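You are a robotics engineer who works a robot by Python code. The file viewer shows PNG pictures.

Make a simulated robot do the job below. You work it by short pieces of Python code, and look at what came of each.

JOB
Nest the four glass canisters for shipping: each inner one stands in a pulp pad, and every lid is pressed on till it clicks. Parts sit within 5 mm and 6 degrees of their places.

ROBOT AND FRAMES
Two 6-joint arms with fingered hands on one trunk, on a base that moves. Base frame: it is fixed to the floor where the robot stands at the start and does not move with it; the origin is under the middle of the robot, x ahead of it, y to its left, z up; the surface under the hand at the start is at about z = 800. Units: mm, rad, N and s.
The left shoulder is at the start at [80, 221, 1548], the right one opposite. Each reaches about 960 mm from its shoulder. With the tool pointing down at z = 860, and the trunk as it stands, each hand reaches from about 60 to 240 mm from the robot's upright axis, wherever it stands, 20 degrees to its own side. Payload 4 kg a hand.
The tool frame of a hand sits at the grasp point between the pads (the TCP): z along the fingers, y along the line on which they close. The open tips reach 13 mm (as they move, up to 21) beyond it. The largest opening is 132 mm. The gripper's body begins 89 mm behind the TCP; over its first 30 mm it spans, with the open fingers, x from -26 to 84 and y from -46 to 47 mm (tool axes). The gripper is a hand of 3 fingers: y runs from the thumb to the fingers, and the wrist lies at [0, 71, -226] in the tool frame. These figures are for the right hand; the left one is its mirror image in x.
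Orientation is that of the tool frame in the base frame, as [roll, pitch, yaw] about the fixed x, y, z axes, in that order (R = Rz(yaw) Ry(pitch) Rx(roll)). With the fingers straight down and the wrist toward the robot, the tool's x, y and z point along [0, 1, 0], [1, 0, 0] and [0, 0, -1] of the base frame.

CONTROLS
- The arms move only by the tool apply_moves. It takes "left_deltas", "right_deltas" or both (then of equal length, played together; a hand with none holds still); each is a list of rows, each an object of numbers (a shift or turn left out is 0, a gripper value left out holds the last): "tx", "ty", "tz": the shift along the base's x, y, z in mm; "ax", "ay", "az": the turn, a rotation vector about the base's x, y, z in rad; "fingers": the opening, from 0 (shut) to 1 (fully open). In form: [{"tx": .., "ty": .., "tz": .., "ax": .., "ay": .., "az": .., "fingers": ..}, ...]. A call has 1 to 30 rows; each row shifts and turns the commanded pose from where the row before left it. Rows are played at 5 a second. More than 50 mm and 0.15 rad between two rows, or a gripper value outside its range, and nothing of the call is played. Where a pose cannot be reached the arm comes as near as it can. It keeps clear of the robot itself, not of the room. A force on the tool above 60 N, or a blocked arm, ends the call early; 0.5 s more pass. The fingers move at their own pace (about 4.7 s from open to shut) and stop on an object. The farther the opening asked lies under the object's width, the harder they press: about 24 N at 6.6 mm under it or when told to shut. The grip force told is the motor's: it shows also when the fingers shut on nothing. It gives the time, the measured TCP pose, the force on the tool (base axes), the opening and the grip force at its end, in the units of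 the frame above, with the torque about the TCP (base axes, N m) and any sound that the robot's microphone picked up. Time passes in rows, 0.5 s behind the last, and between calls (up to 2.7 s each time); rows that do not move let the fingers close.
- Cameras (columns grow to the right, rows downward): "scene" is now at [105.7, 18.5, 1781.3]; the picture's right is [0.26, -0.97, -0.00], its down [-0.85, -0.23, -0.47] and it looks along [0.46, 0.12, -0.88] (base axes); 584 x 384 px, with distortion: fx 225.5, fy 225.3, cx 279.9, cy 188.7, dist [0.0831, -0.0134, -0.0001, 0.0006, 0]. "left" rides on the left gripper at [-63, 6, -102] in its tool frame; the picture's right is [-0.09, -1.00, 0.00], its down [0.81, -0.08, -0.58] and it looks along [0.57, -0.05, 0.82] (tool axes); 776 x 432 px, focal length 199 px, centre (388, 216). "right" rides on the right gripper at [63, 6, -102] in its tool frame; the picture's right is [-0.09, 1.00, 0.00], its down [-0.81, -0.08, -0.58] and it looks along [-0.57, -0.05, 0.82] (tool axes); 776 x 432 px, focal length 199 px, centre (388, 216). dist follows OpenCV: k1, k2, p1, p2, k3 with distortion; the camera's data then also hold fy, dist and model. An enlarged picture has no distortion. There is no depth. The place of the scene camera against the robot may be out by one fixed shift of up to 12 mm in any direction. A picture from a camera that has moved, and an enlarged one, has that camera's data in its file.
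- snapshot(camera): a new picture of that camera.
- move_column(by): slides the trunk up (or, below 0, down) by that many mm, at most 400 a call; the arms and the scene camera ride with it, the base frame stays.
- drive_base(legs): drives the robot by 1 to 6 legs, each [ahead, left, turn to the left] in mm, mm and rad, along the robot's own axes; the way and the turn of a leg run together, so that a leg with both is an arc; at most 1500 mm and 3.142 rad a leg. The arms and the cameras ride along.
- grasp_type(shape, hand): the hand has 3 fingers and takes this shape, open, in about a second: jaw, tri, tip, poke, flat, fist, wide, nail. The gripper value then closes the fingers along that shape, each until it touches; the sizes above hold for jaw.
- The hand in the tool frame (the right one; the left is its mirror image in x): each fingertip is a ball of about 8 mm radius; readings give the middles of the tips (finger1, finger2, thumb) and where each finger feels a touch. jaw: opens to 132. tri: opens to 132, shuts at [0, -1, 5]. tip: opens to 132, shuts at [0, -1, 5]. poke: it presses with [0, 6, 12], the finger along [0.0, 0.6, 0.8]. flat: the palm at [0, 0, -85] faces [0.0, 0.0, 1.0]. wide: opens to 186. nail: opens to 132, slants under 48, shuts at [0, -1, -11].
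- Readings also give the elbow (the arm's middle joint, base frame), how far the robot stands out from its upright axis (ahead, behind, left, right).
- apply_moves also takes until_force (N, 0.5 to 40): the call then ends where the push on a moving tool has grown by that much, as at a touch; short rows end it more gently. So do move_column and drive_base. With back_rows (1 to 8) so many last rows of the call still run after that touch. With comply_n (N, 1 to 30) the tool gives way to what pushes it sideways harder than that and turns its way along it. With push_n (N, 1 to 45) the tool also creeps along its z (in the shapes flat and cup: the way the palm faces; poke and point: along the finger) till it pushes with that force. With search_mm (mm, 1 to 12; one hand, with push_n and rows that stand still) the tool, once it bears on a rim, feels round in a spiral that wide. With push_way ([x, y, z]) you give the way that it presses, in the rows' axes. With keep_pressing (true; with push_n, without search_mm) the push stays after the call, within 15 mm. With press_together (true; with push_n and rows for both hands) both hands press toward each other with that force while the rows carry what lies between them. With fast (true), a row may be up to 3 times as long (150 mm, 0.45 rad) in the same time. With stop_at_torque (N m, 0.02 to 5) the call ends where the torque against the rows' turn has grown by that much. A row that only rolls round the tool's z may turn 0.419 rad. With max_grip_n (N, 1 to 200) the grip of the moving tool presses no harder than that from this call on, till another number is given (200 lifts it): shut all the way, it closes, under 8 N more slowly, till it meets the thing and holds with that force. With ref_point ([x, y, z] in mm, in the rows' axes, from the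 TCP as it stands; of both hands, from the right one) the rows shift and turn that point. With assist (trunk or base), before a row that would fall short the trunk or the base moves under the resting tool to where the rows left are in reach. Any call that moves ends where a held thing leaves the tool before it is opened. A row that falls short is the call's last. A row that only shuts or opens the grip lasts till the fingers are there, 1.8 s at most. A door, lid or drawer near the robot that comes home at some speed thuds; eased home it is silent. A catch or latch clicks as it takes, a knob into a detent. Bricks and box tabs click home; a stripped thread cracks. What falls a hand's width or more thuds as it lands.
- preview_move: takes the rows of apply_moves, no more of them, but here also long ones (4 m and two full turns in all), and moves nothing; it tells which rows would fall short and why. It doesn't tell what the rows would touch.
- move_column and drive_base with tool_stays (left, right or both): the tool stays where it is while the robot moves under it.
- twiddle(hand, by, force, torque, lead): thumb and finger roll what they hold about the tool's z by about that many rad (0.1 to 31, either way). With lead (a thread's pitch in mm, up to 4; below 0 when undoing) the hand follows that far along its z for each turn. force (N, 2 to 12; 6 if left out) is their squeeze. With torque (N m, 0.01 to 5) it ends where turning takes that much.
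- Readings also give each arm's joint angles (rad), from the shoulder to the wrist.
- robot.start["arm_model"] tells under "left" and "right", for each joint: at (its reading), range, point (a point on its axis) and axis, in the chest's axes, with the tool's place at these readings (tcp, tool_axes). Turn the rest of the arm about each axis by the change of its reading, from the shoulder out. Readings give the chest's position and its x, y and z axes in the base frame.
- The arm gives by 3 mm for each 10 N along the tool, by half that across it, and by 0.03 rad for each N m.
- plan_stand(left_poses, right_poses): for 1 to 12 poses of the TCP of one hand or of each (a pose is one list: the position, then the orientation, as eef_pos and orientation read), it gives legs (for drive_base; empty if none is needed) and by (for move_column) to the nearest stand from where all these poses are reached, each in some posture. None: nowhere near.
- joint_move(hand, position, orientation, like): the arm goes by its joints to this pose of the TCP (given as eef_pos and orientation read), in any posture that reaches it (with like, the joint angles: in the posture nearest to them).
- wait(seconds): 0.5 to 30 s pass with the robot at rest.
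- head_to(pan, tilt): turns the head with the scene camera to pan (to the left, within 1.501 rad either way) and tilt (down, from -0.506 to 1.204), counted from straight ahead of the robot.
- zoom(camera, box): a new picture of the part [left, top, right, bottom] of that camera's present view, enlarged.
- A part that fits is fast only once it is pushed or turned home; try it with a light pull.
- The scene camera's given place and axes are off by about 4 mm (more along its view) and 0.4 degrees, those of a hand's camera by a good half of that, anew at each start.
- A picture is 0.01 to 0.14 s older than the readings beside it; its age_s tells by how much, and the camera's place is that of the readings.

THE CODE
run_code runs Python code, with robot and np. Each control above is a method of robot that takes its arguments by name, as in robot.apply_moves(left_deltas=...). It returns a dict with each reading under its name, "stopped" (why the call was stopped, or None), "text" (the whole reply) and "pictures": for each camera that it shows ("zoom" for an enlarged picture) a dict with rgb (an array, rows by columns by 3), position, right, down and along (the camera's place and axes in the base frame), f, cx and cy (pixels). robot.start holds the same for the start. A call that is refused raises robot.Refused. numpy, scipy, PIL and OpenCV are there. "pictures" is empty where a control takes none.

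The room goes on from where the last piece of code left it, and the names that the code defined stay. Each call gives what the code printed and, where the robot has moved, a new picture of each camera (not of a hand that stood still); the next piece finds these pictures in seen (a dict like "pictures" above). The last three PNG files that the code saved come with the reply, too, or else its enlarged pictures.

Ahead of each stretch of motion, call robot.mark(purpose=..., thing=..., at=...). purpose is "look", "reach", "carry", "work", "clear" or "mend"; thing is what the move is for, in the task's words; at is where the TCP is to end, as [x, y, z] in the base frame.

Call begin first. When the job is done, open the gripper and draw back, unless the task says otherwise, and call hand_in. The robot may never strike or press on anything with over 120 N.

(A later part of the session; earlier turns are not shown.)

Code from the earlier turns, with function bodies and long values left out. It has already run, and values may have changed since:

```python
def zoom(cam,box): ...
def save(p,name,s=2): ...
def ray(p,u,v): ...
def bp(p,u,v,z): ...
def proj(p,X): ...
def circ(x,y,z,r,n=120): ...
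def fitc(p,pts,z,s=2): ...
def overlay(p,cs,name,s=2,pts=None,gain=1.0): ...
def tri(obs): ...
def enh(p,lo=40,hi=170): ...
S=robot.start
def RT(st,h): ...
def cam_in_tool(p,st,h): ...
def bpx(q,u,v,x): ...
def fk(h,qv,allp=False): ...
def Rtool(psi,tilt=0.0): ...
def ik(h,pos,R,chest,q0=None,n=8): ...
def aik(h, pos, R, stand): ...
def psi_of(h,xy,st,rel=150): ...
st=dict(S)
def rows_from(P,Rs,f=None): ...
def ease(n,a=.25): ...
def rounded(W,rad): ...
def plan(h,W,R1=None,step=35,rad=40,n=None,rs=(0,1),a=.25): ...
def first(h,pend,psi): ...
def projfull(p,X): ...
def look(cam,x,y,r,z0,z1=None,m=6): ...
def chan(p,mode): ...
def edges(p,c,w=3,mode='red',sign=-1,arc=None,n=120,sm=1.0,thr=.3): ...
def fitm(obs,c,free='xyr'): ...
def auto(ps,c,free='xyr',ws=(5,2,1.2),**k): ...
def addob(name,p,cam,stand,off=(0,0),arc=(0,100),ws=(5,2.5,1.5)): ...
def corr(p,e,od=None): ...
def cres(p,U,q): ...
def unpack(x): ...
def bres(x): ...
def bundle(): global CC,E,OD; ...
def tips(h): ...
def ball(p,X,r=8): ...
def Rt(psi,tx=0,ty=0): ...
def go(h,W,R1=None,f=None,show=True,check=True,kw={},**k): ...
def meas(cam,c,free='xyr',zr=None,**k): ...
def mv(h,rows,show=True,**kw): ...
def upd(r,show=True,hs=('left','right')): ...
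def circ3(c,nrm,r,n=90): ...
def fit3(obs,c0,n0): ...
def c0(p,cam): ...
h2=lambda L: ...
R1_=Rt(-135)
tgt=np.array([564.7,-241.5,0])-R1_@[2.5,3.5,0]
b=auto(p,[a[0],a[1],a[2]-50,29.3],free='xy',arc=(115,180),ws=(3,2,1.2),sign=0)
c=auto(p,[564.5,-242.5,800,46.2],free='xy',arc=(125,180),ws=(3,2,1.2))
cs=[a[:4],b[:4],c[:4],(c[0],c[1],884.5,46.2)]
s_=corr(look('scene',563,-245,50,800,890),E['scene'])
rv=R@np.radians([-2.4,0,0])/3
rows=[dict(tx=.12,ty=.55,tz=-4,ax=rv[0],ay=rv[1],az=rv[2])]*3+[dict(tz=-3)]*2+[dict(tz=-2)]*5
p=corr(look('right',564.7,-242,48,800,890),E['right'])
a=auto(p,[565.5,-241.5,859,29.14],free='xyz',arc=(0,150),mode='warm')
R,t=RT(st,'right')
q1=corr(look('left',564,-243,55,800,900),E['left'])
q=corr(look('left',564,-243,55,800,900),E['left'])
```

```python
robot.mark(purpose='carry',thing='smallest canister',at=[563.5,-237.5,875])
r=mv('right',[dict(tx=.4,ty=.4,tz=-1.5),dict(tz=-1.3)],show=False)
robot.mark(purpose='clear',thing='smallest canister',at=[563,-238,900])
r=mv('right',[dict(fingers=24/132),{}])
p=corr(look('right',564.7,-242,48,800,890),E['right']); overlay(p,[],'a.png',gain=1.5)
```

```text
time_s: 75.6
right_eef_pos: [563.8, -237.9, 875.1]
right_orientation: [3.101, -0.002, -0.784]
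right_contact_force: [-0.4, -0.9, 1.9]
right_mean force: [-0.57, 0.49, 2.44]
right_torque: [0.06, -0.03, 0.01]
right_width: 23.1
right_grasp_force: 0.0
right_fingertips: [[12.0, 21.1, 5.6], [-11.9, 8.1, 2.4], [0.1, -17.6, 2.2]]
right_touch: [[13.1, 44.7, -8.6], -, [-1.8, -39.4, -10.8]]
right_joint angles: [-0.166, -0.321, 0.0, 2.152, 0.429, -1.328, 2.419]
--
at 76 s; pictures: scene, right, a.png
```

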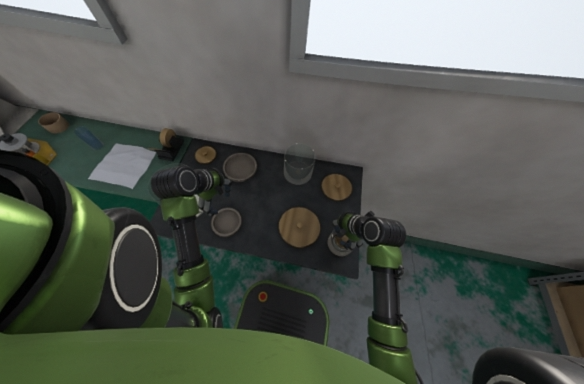

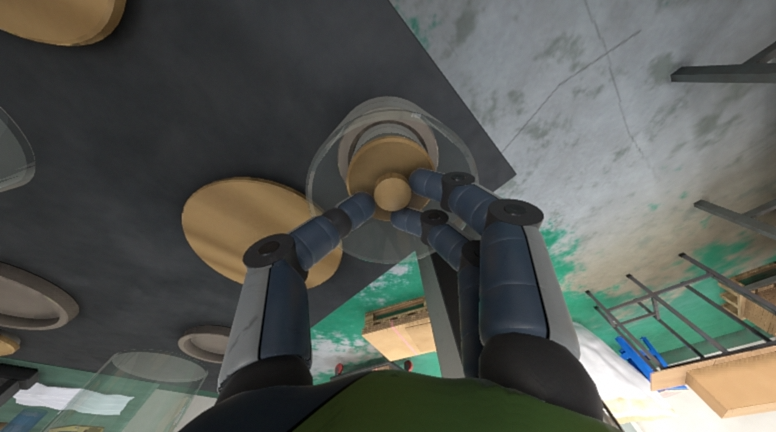

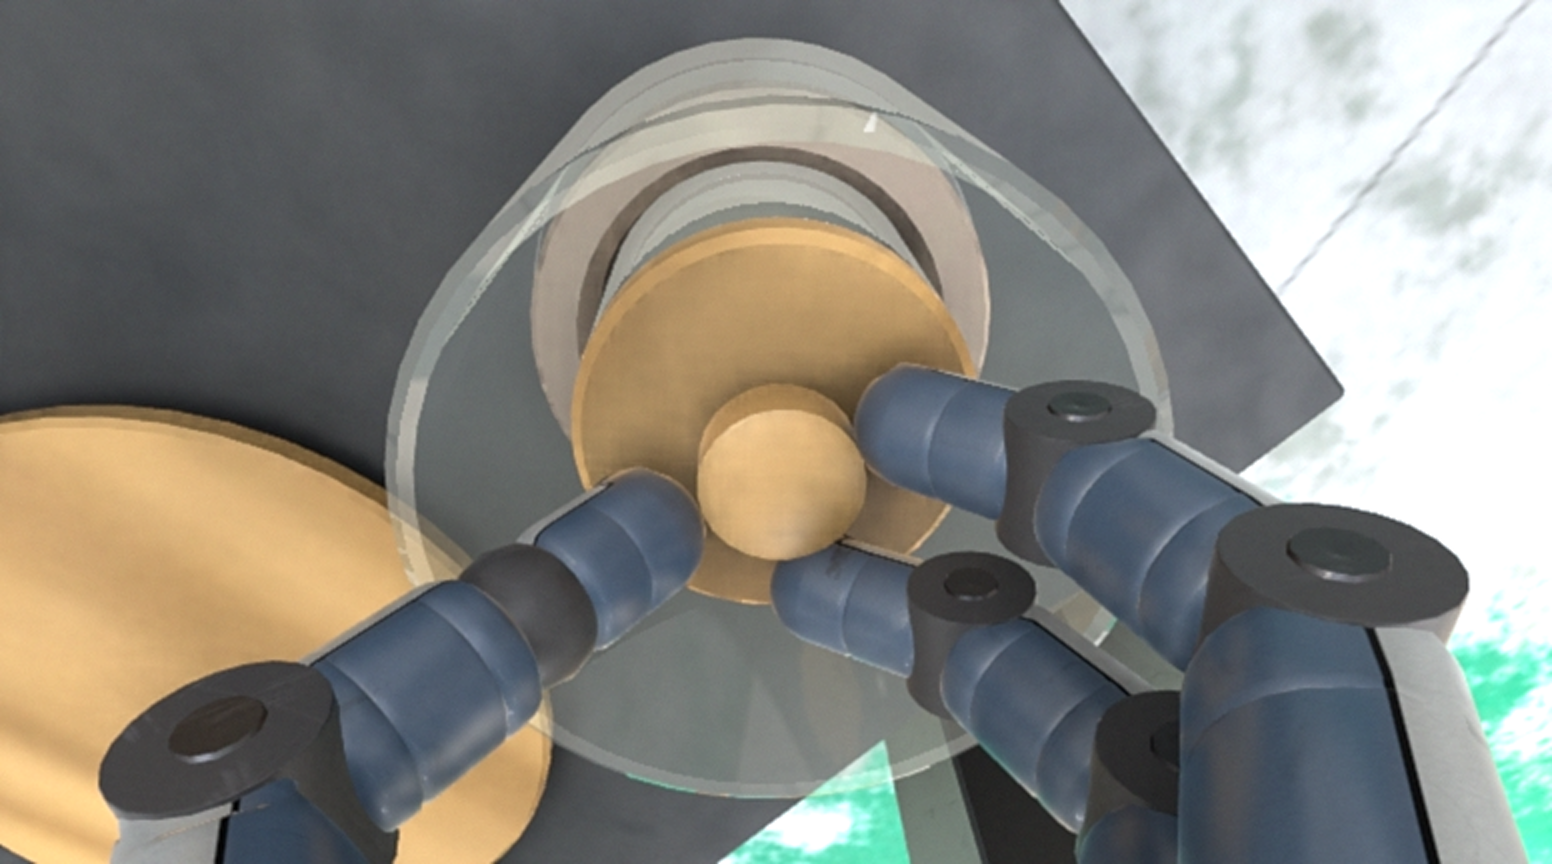

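```python
robot.mark(purpose='clear',thing='smallest canister',at=[610,-440,965])
r=mv('right',[dict(tz=2),dict(tz=4),dict(tz=7),dict(tz=10),dict(tz=10)])
p=corr(look('right',564.7,-242,48,800,890),E['right'])
a=auto(p,[564.5,-243,859,29.14],free='xyz',arc=(0,150),mode='warm'); c=auto(p,[564.5,-242.5,800,46.2],free='xy',arc=(125,180),ws=(3,2,1.2)); print(a,c)
overlay(p,[a[:4],c[:4]],'a.png',gain=1.5)
if a[2]<862 and np.hypot(*(a[:2]-c[:2]))<3.5:
    r=go('right',[[564,-238,965],[610,-440,965]],Rt(-165),rad=40)
```

```text
time_s: 77.2
right_eef_pos: [564.6, -238.2, 908.0]
right_orientation: [3.098, -0.001, -0.783]
right_contact_force: [-0.1, 1.0, -0.1]
right_torque: [-0.01, 0.0, 0.01]
right_width: 23.1
right_grasp_force: 0.1
right_fingertips: [[12.0, 19.5, 5.2], [-12.8, 19.4, 5.1], [0.6, -21.1, 3.2]]
right_joint angles: [-0.171, -0.298, 0.0, 2.231, 0.417, -1.421, 2.466]
--
[ 564.05 -244.67  858.84   29.14    0.09] [ 563.67 -244.    800.     46.2     0.02]
time_s: 79.6
right_eef_pos: [609.6, -440.5, 964.1]
right_orientation: [3.138, 0.002, -1.31]
right_contact_force: [-0.2, -0.2, 0.8]
right_torque: [-0.05, -0.02, 0.01]
right_width: 23.1
right_grasp_force: 0.1
right_fingertips: [[12.0, 19.5, 5.2], [-12.8, 19.4, 5.1], [0.6, -21.1, 3.2]]
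right_joint angles: [0.419, -0.072, 0.0, 2.192, 0.471, -1.585, 2.498]
--
at 80 s; pictures: scene, right, a.png
```

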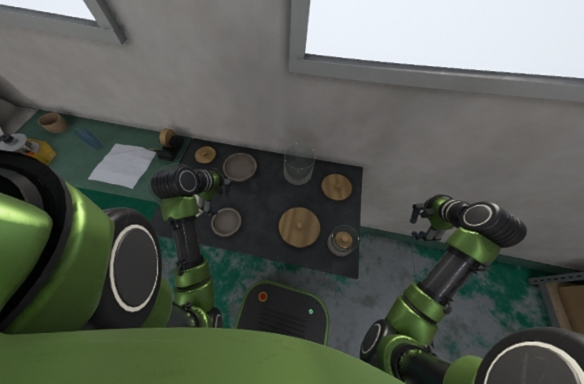

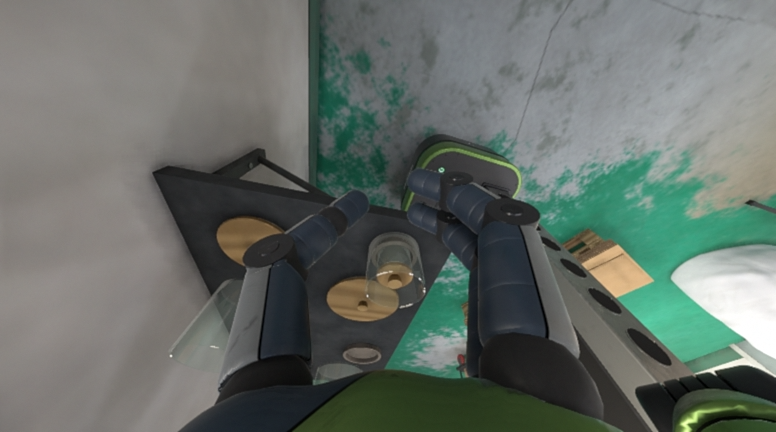

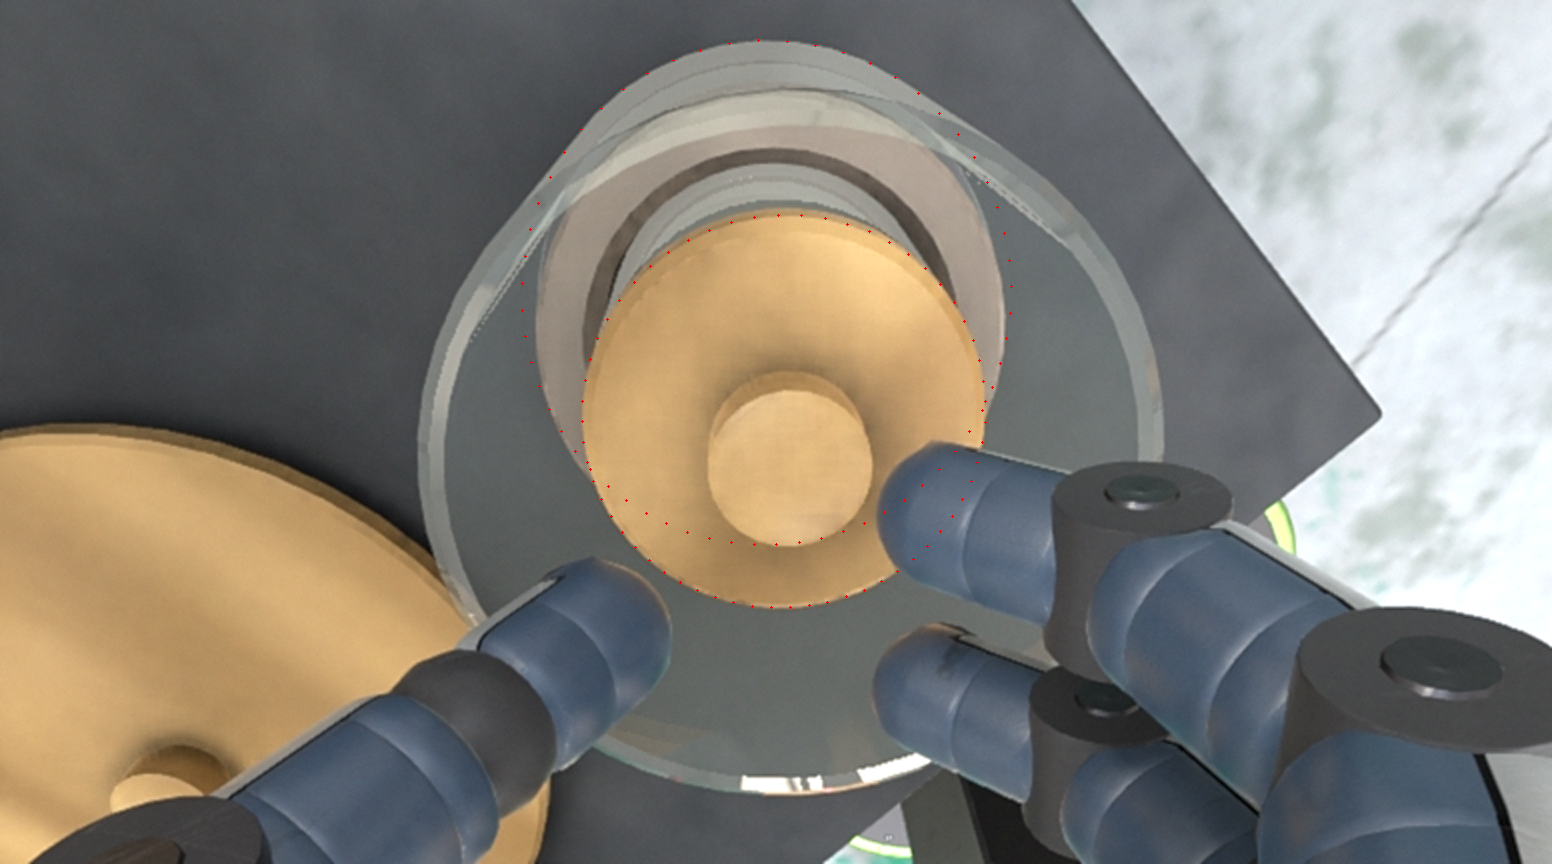

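```python
robot.mark(purpose='reach',thing='large pulp pad',at=[842,209,818])
r=go('left',[[841.7,209,930],[841.7,209,836]],Rt(157),f=88,rad=85)
a,p=meas('left',CC['P3'],free='xyz',arc=(0,180)); R,t=RT(st,'left'); print(a,R.T@(a[:3]-t))
overlay(p,[a[:4]]+[ball(p,X) for X in tips('left')],'a.png',gain=1.4)
```

```text
time_s: 83.4
left_eef_pos: [841.2, 211.1, 835.8]
left_orientation: [-3.141, 0.006, -1.977]
left_contact_force: [0.3, 0.5, 0.5]
left_torque: [0.03, 0.02, 0.0]
left_width: 88.3
left_grasp_force: 0.1
left_fingertips: [[-12.4, 51.2, 5.5], [11.5, 50.9, 4.8], [0.4, -53.0, 3.7]]
left_joint angles: [0.307, 0.253, 0.0, 1.415, 0.422, -1.098, 2.447]
--
[842.49 208.25 814.18  74.99   0.1 ] [ 2.24 -2.3  21.61]
at 83 s; pictures: scene, left, a.png
```

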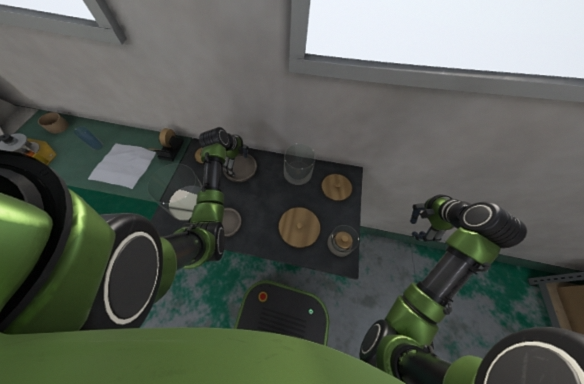

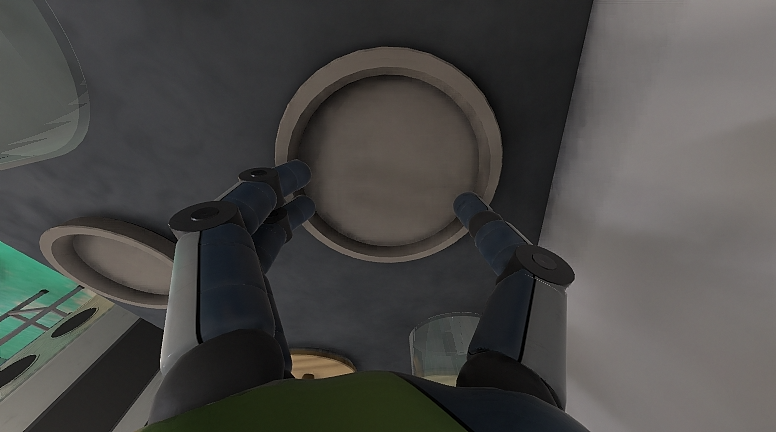

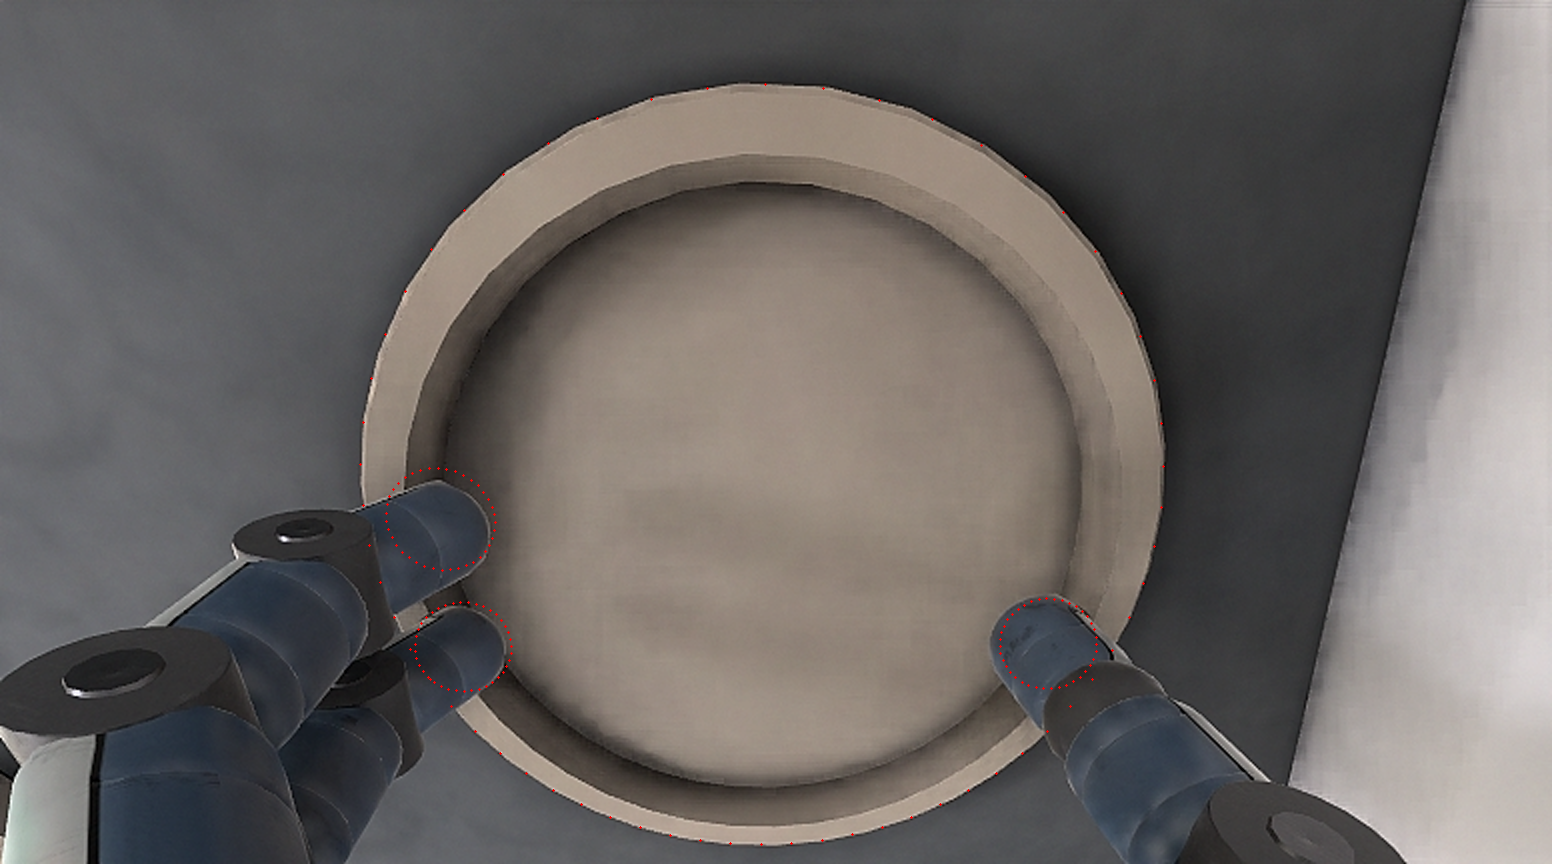

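```python
CS={'left':[],'right':[]}
def intool(h,praw):
    q=cam_in_tool(praw,st,h); CS[h].append(np.r_[q['position'],q['right'],q['down'],q['along']]); m=np.mean(CS[h],0)
    q['position'],q['right'],q['down'],q['along']=m[:3],m[3:6],m[6:9],m[9:]; return q
def hlook(h,x,y,r,z0,z1=None):
    q=intool(h,look(h,x,y,r,z0,z1)); R,t=RT(st,h); q['position']=R@q['position']+t
    for k in('right','down','along'): q[k]=R@q[k]
    return corr(q,E[h])
for h in CS:
    q=cam_in_tool(S['pictures'][h],S,h); CS[h].append(np.r_[q['position'],q['right'],q['down'],q['along']])
p=hlook('left',842,208,80,814); print(np.array(CS['left'])[:,:3])
a=auto(p,a[:4],free='xyz',arc=(0,180)); print(R.T@(a[:3]-t))
d=R@(R.T@(a[:3]-t)*[1,1,0]+[0,.3,0])
r=mv('left',[dict(tx=d[0]/2,ty=d[1]/2,tz=-3.5)]*2+[dict(tz=-4)]+[dict(tz=-2)]*5,until_force=3)
r=mv('left',[dict(fingers=99/132),{},{}],push_n=3)
p=hlook('left',842,208,80,814); a=auto(p,a[:4],free='xyz',arc=(0,180)); R,t=RT(st,'left'); print(a,R.T@(a[:3]-t))
overlay(p,[],'a.png',gain=1.4)
```

```text
[[ -63.55    3.95 -102.15]
 [ -62.96    7.6  -102.53]]
[ 1.72 -4.1  21.92]
time_s: 85.7
left_eef_pos: [844.4, 206.9, 818.0]
left_orientation: [3.139, 0.004, -1.977]
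left_contact_force: [-0.2, 0.9, 0.7]
left_torque: [-0.01, -0.01, -0.02]
left_width: 88.2
left_grasp_force: 0.1
left_fingertips: [[-11.5, 52.0, 5.2], [12.4, 51.7, 4.7], [0.4, -53.0, 3.7]]
left_touch: [-, [15.1, 55.5, 14.5], -]
left_joint angles: [0.298, 0.264, 0.0, 1.351, 0.428, -1.047, 2.433]
stopped in row 8 (left hand): the force on the tool changed by as much as was asked; the commanded pose now lies on the row's line, as far along as the tool got
--
time_s: 87.2
left_eef_pos: [844.3, 206.7, 818.0]
left_orientation: [-3.141, 0.005, -1.979]
left_contact_force: [0.0, 0.4, 3.0]
left_mean force: [0.12, 0.42, 3.36]
left_torque: [-0.02, -0.04, 0.03]
left_width: 95.1
left_grasp_force: 0.2
left_fingertips: [[-12.4, 55.8, 5.2], [12.3, 55.4, 4.7], [-0.2, -56.3, 4.4]]
left_touch: [[-16.0, 63.6, 7.3], [16.0, 61.9, 6.7], [-0.6, -63.5, 7.1]]
left_joint angles: [0.298, 0.264, 0.0, 1.349, 0.429, -1.044, 2.431]
--
[844.96 206.39 813.32  74.99   0.1 ] [ 0.04 -0.73  4.68]
at 87 s; pictures: scene, left, a.png
```

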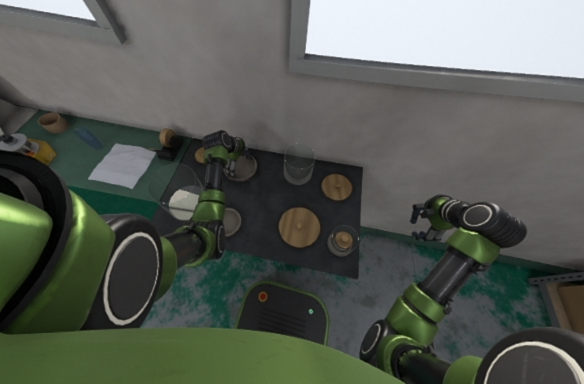

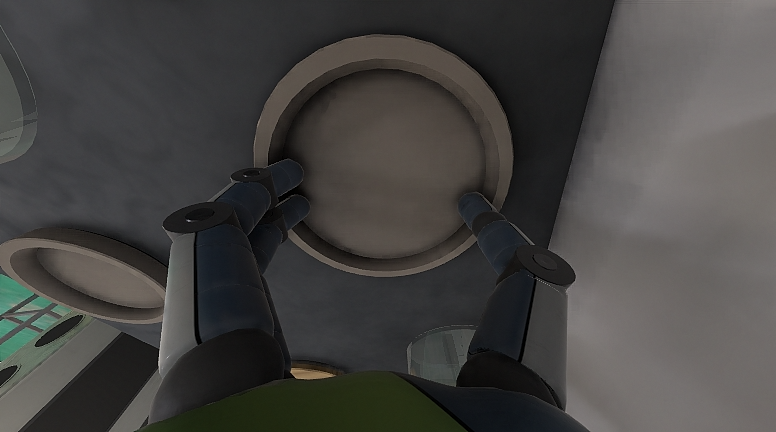

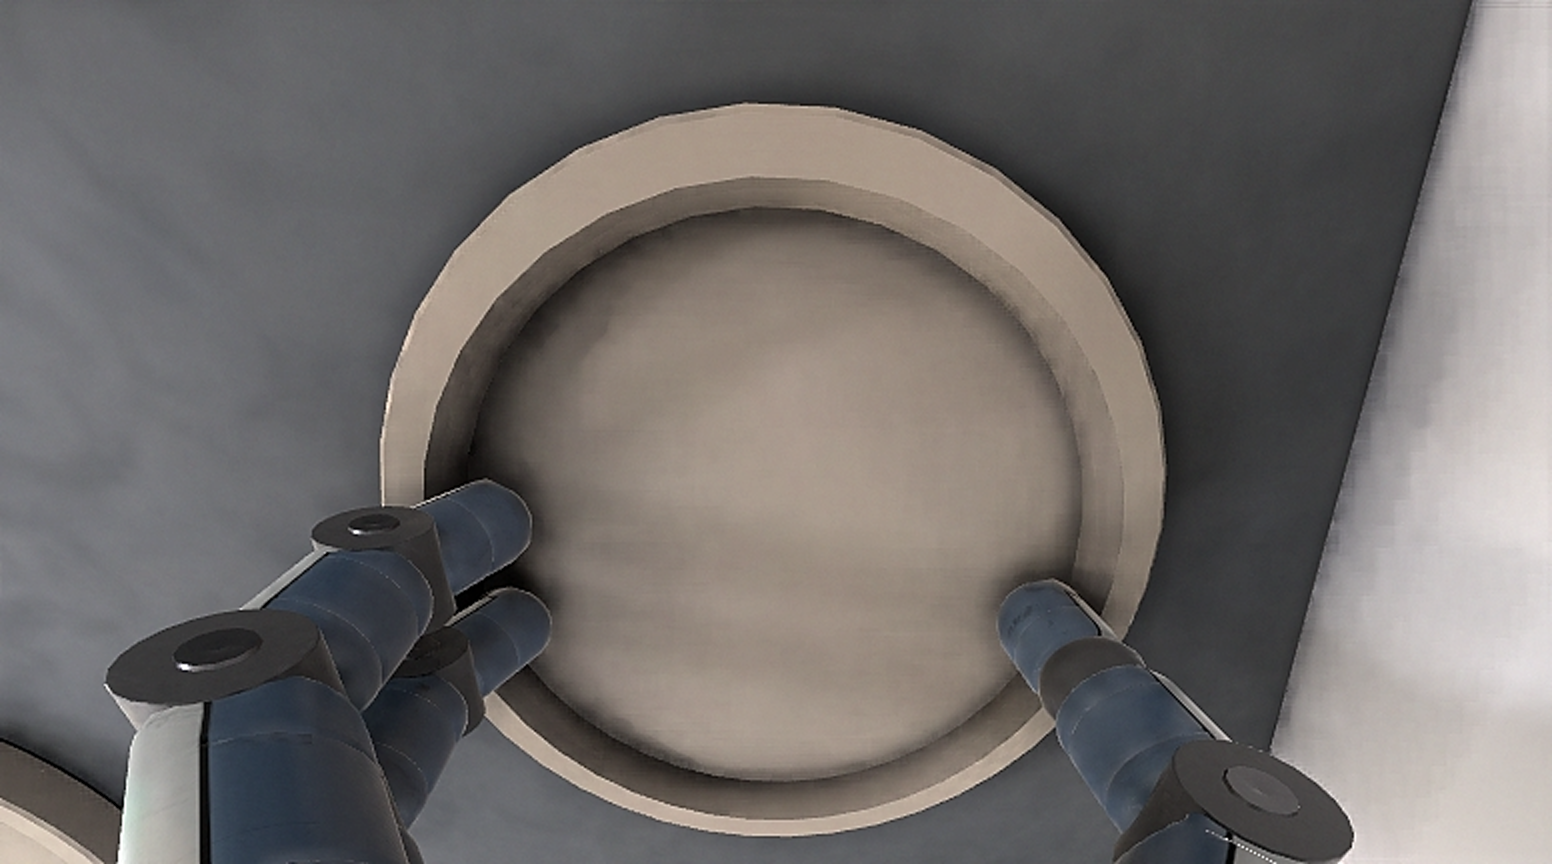

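```python
robot.mark(purpose='carry',thing='large pulp pad',at=[641,375,885])
r=mv('left',[dict(tz=2),dict(tz=3),dict(tz=4),dict(tz=4)])
p=hlook('left',844,207,80,814,830); a=auto(p,[844.9,206.4,820,75],free='xyz',arc=(0,180),ws=(7,4,2,1.2)); R,t=RT(st,'left'); print(a,R.T@(a[:3]-t))
overlay(p,[a[:4]],'a.png',gain=1.4)
```

```text
time_s: 88.7
left_eef_pos: [843.7, 206.8, 829.6]
left_orientation: [3.14, 0.005, -1.979]
left_contact_force: [-0.2, 0.7, -0.4]
left_torque: [-0.01, -0.03, 0.0]
left_width: 97.3
left_grasp_force: 0.1
left_fingertips: [[-12.6, 54.8, 6.5], [11.4, 56.5, 6.4], [-0.5, -53.5, 5.2]]
left_joint angles: [0.297, 0.258, 0.0, 1.389, 0.421, -1.075, 2.449]
--
[842.35 205.5  813.87  75.     0.1 ] [ 1.81  0.7  15.72]
at 89 s; pictures: scene, left, a.png
```

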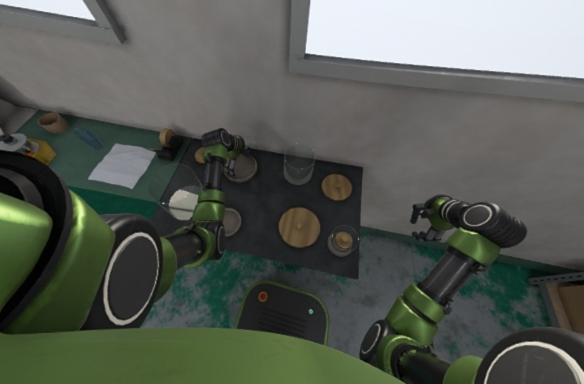

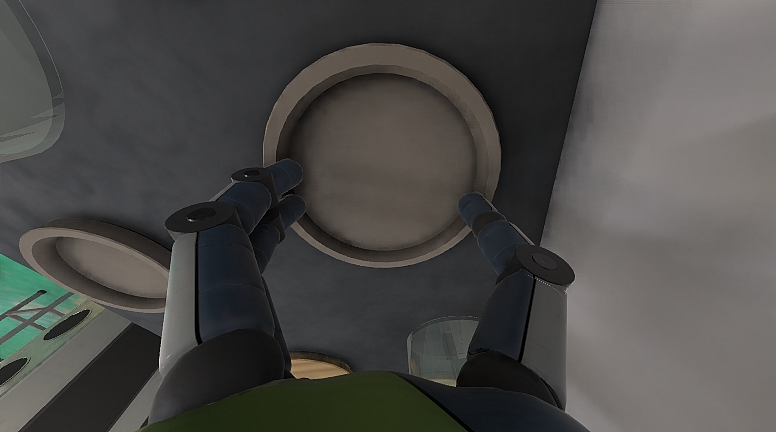

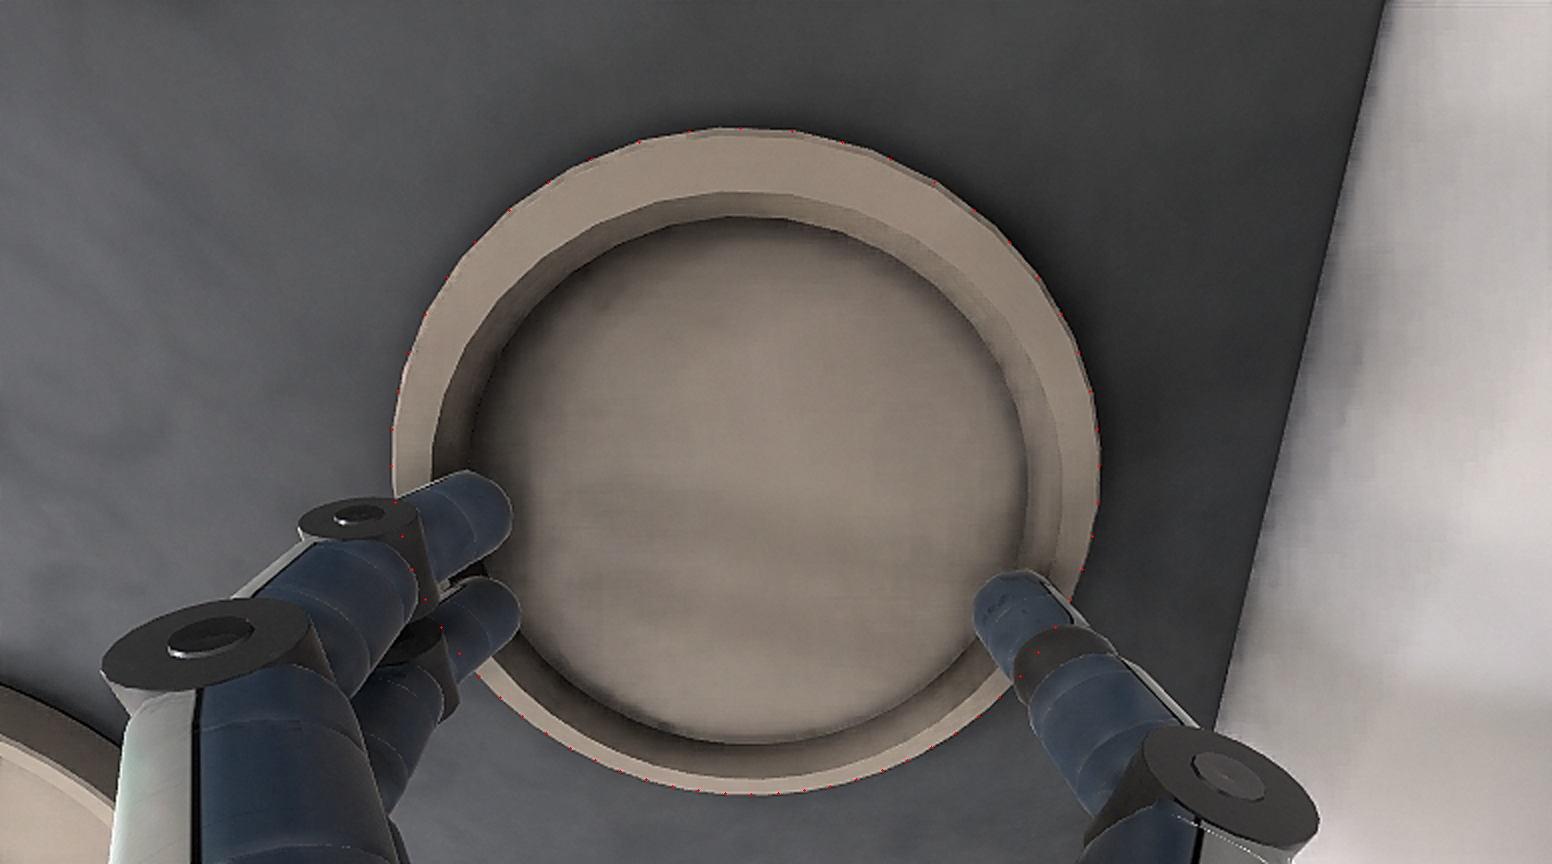

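```python
robot.mark(purpose='mend',thing='large pulp pad',at=[843,206,818])
r=mv('left',[dict(tx=-.7,ty=-.8,tz=-3),dict(tz=-4),dict(tz=-2.5),dict(tz=-1.5),dict(tz=-1.5)],until_force=3,show=False)
r=mv('left',[dict(fingers=104/132),{},{},{}],push_n=4)
p=hlook('left',844,207,80,814,830); a=auto(p,[843,206,813.5,75],free='xyz',arc=(0,180)); R,t=RT(st,'left'); print(a,R.T@(a[:3]-t))
overlay(p,[a[:4]],'b.png',gain=1.4)
robot.mark(purpose='carry',thing='large pulp pad',at=[641,375,885])
r=mv('left',[dict(tz=2),dict(tz=3),dict(tz=4),dict(tz=4)])
p=hlook('left',844,207,80,814,830); a=auto(p,[843,206,820,75],free='xyz',arc=(0,180),ws=(7,4,2,1.2)); R,t=RT(st,'left'); print(a,R.T@(a[:3]-t))
overlay(p,[a[:4]],'a.png',gain=1.4)
```

```text
time_s: 92.1
left_eef_pos: [843.5, 205.8, 821.8]
left_orientation: [-3.139, 0.005, -1.979]
left_contact_force: [-0.4, -1.5, 5.4]
left_mean force: [-0.16, -0.95, 4.46]
left_torque: [-0.04, 0.02, -0.03]
left_width: 102.2
left_grasp_force: 0.0
left_fingertips: [[-11.6, 57.1, 6.4], [12.0, 57.5, 6.6], [0.2, -57.9, 5.5]]
left_touch: [[-15.8, 62.6, 11.5], [16.1, 63.5, 10.9], [-5.3, -63.2, 11.1]]
left_joint angles: [0.297, 0.258, 0.0, 1.368, 0.428, -1.054, 2.438]
--
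[843.48 204.78 813.    75.     0.1 ] [ 0.99 -0.36  8.79]
time_s: 93.5
left_eef_pos: [842.4, 207.5, 833.4]
left_orientation: [-3.139, 0.006, -1.976]
left_contact_force: [0.7, 0.2, 0.2]
left_torque: [0.01, 0.01, 0.01]
left_width: 104.3
left_grasp_force: 0.0
left_fingertips: [[-12.4, 61.2, 5.3], [11.5, 60.6, 5.1], [-0.2, -62.0, 4.2]]
left_joint angles: [0.297, 0.257, 0.0, 1.4, 0.419, -1.084, 2.454]
--
[837.18 208.15 814.08  75.     0.1 ] [ 1.57  5.1  19.29]
at 94 s; pictures: scene, left, b.png, a.png
```

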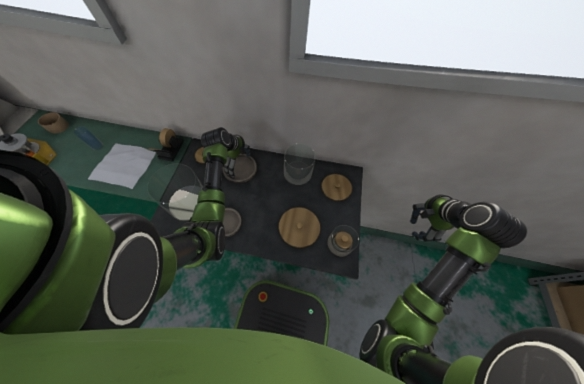

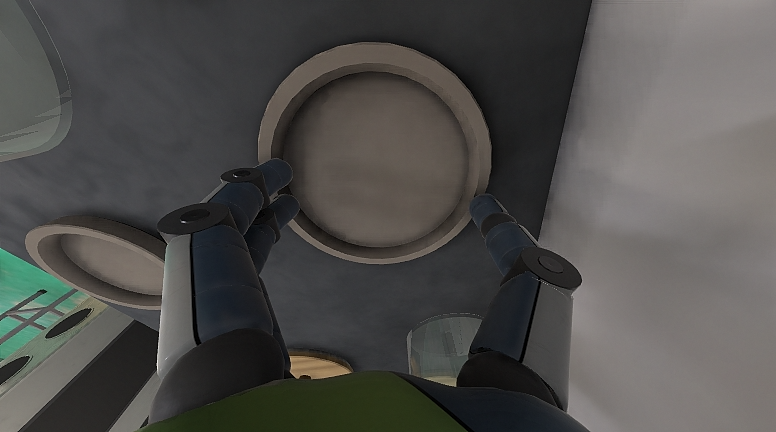

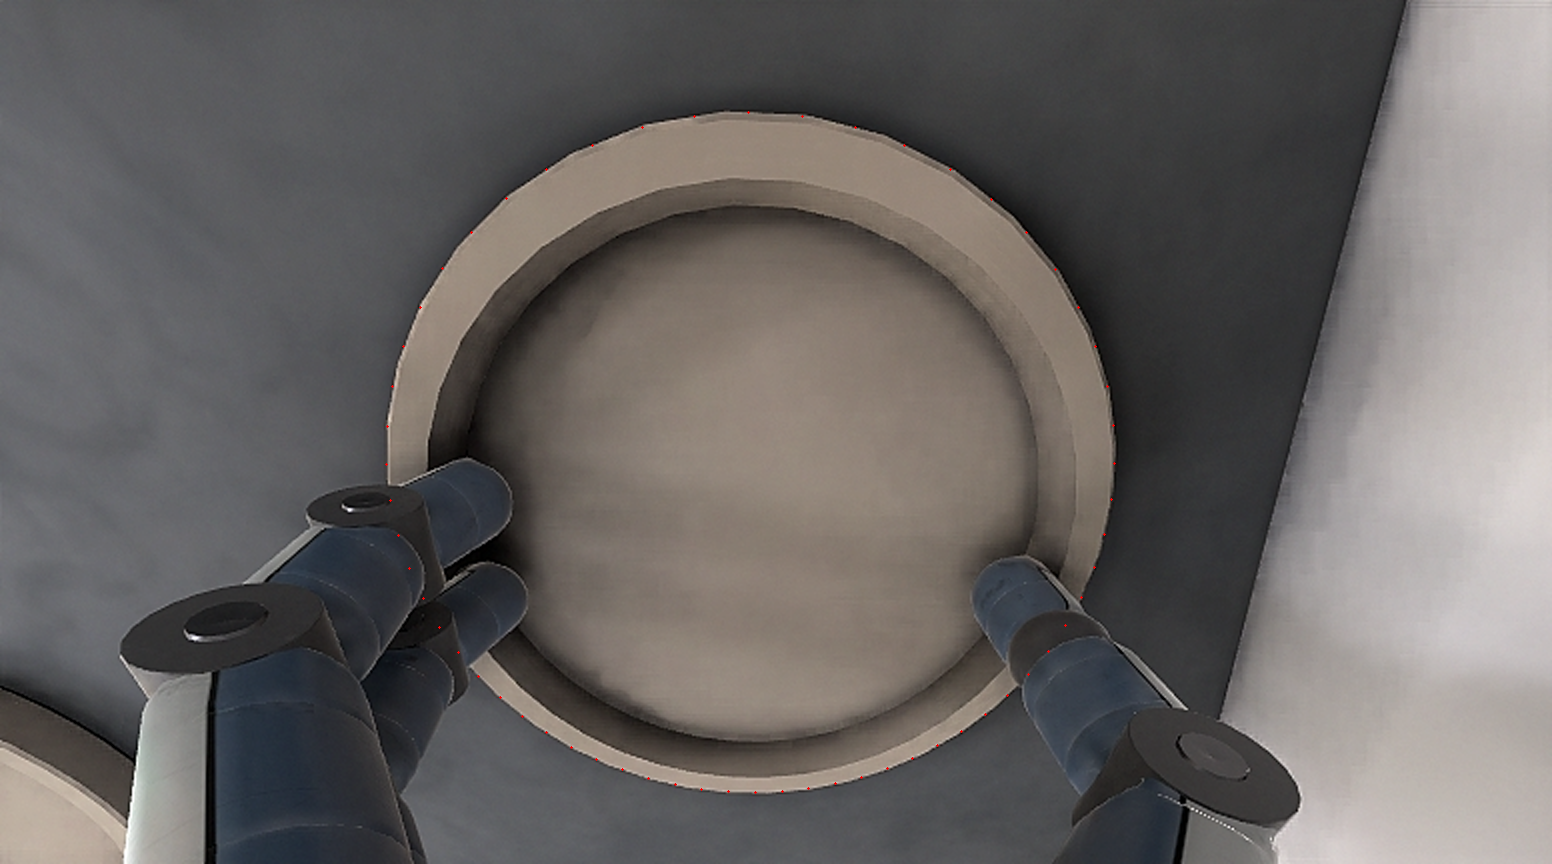

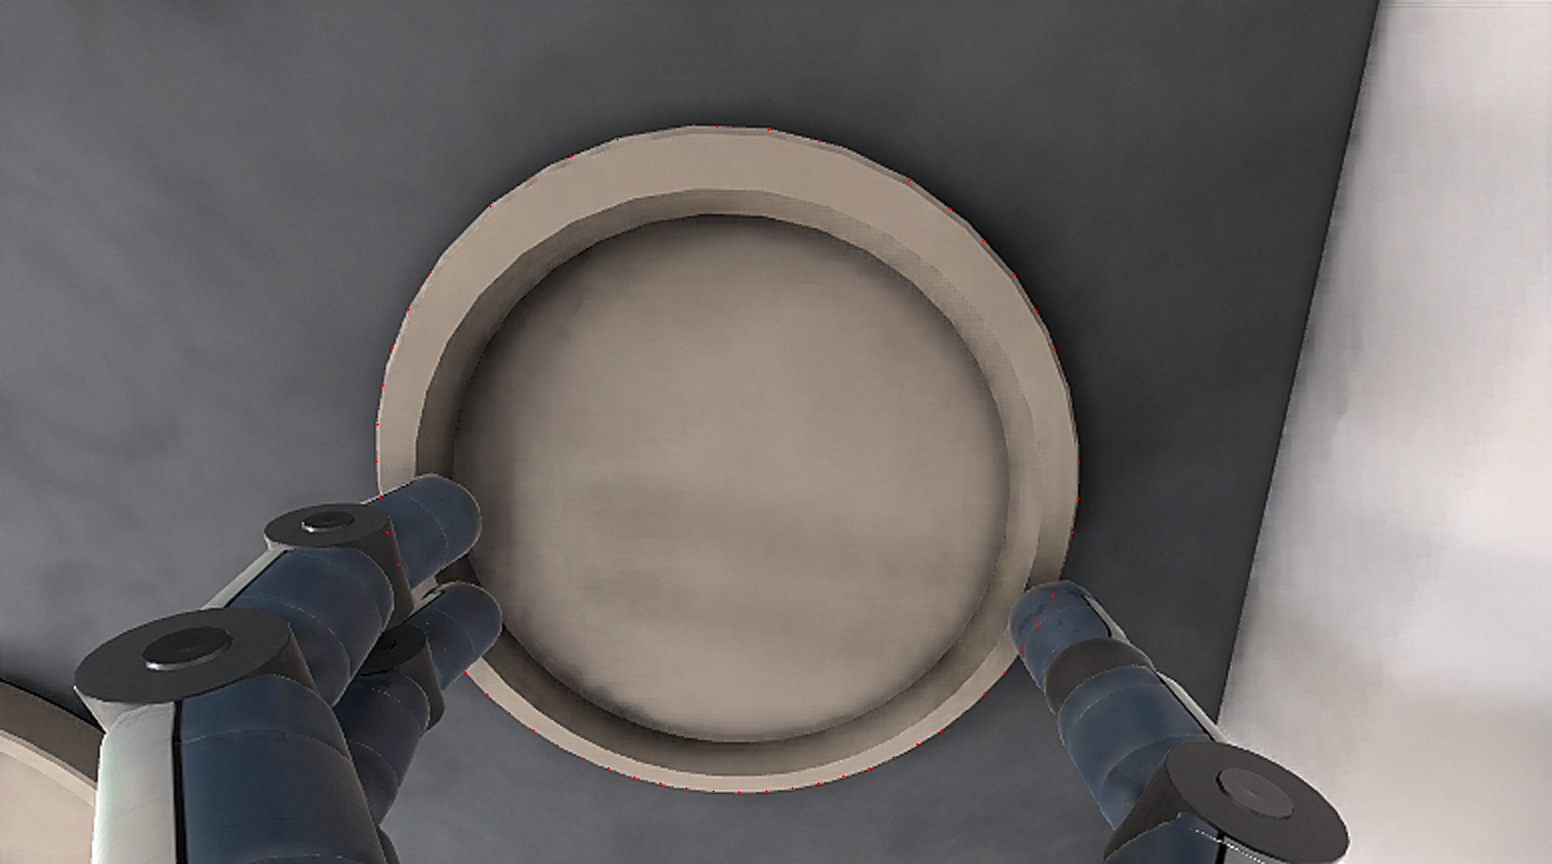

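```python
robot.mark(purpose='mend',thing='large pulp pad',at=[837.2,208.2,811])
r=go('left',[[837.2,208.2,846]],Rt(157),n=3,show=False)
r=upd(robot.grasp_type(shape='wide',hand='left'),hs=['left'])
r=mv('left',[dict(fingers=163/186,tz=-2),dict(tz=-4),dict(tz=-5),dict(tz=-4)])
p=hlook('left',838,208,90,814,830); a=auto(p,[837.2,208.2,813.5,75],free='xyz',arc=(0,180)); R,t=RT(st,'left'); print(a,R.T@(a[:3]-t))
```

```text
time_s: 95.5
left_eef_pos: [838.2, 207.1, 845.1]
left_orientation: [3.139, -0.008, -1.968]
left_contact_force: [0.3, 0.3, 0.1]
left_torque: [0.03, -0.01, -0.01]
left_width: 183.6
left_grasp_force: 0.1
left_fingertips: [[-11.8, 100.8, -12.2], [11.9, 100.8, -12.4], [0.1, -102.6, -13.6]]
left_joint angles: [0.304, 0.246, 0.0, 1.454, 0.414, -1.131, 2.482]
--
time_s: 96.8
left_eef_pos: [837.0, 207.0, 830.5]
left_orientation: [3.14, -0.01, -1.966]
left_contact_force: [-1.4, -0.6, 0.0]
left_torque: [-0.02, 0.0, -0.01]
left_width: 162.7
left_grasp_force: 0.0
left_fingertips: [[-11.4, 89.0, -4.8], [11.5, 89.4, -3.6], [0.7, -89.8, -5.2]]
left_joint angles: [0.304, 0.246, 0.0, 1.41, 0.424, -1.093, 2.461]
--
[837.41 206.92 812.73  75.     0.1 ] [-0.26 -0.44 17.77]
at 97 s; pictures: scene, left, 242_zoom.png
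```

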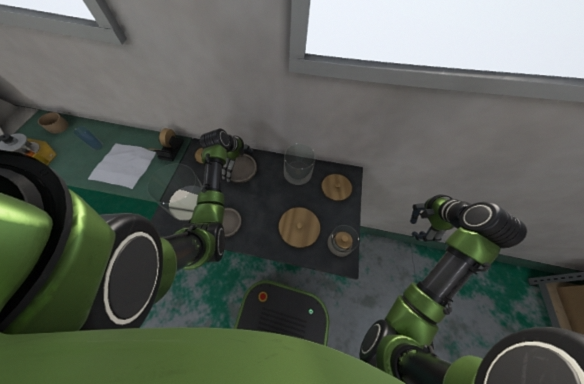

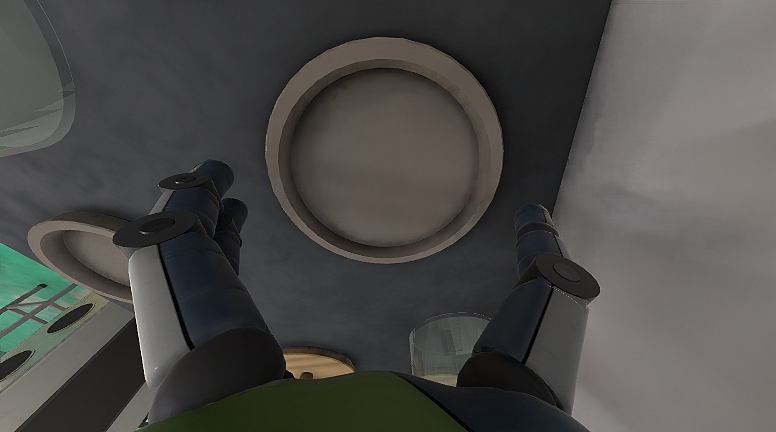

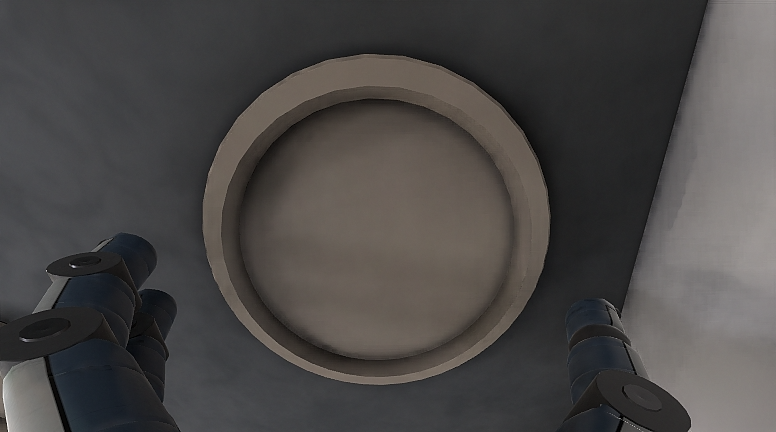

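```python
robot.mark(purpose='reach',thing='large pulp pad',at=[837.5,207,812])
r=go('left',[[837.6,206.9,811.6]],Rt(157),n=4,show=False)
print(st['left_eef_pos'],st['left_orientation'])
r=mv('left',[dict(fingers=0),{},{}],max_grip_n=8)
p=hlook('left',838,208,90,814,830); a=auto(p,[837.2,208.2,813.5,75],free='xyz',arc=(0,180)); R,t=RT(st,'left'); print(a,R.T@(a[:3]-t))
overlay(p,[a[:4]],'b.png',gain=1.4)
if st['left_grasp_force']>4:
    robot.mark(purpose='carry',thing='large pulp pad',at=[641,375,977])
    r=mv('left',[dict(tz=3),dict(tz=6),dict(tz=6)])
    p=hlook('left',838,208,90,814,830); a=auto(p,[a[0],a[1],828,75],free='xyz',arc=(0,180),ws=(7,4,2,1.2)); R,t=RT(st,'left'); print(a,R.T@(a[:3]-t))
    overlay(p,[a[:4]],'a.png',gain=1.4)
```

```text
[838.9, 206.8, 812.5] [3.139, 0.004, -1.976]
time_s: 99.5
left_eef_pos: [838.9, 206.7, 812.6]
left_orientation: [3.141, 0.004, -1.976]
left_contact_force: [0.1, 0.3, 1.0]
left_mean force: [-0.15, 0.06, 0.92]
left_torque: [-0.02, 0.03, 0.0]
left_width: 147.0
left_grasp_force: 7.8
left_fingertips: [[-11.2, 81.1, 1.3], [11.7, 79.8, 1.7], [0.2, -81.9, 0.0]]
left_touch: [[-11.8, 74.0, -2.6], [10.6, 73.2, -2.2], [-0.6, -73.1, -2.4]]
left_joint angles: [0.3, 0.248, 0.0, 1.354, 0.433, -1.037, 2.426]
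--
[838.88 206.82 813.49  75.     0.1 ] [-0.11  0.07 -0.89]
time_s: 100.7
left_eef_pos: [837.9, 206.0, 825.6]
left_orientation: [3.141, 0.004, -1.976]
left_contact_force: [0.0, -0.4, -0.3]
left_torque: [0.02, 0.04, 0.0]
left_width: 146.5
left_grasp_force: 7.7
left_fingertips: [[-11.2, 81.1, 1.3], [11.7, 79.8, 1.7], [0.2, -81.9, 0.0]]
left_touch: [[-12.0, 74.5, -1.1], [11.8, 73.0, -2.0], [-0.2, -72.8, -1.5]]
left_joint angles: [0.3, 0.243, 0.0, 1.401, 0.422, -1.075, 2.447]
--
[837.6  206.03 826.46  75.     0.2 ] [ 0.09  0.29 -0.86]
at 101 s; pictures: scene, left, b.png, a.png
```

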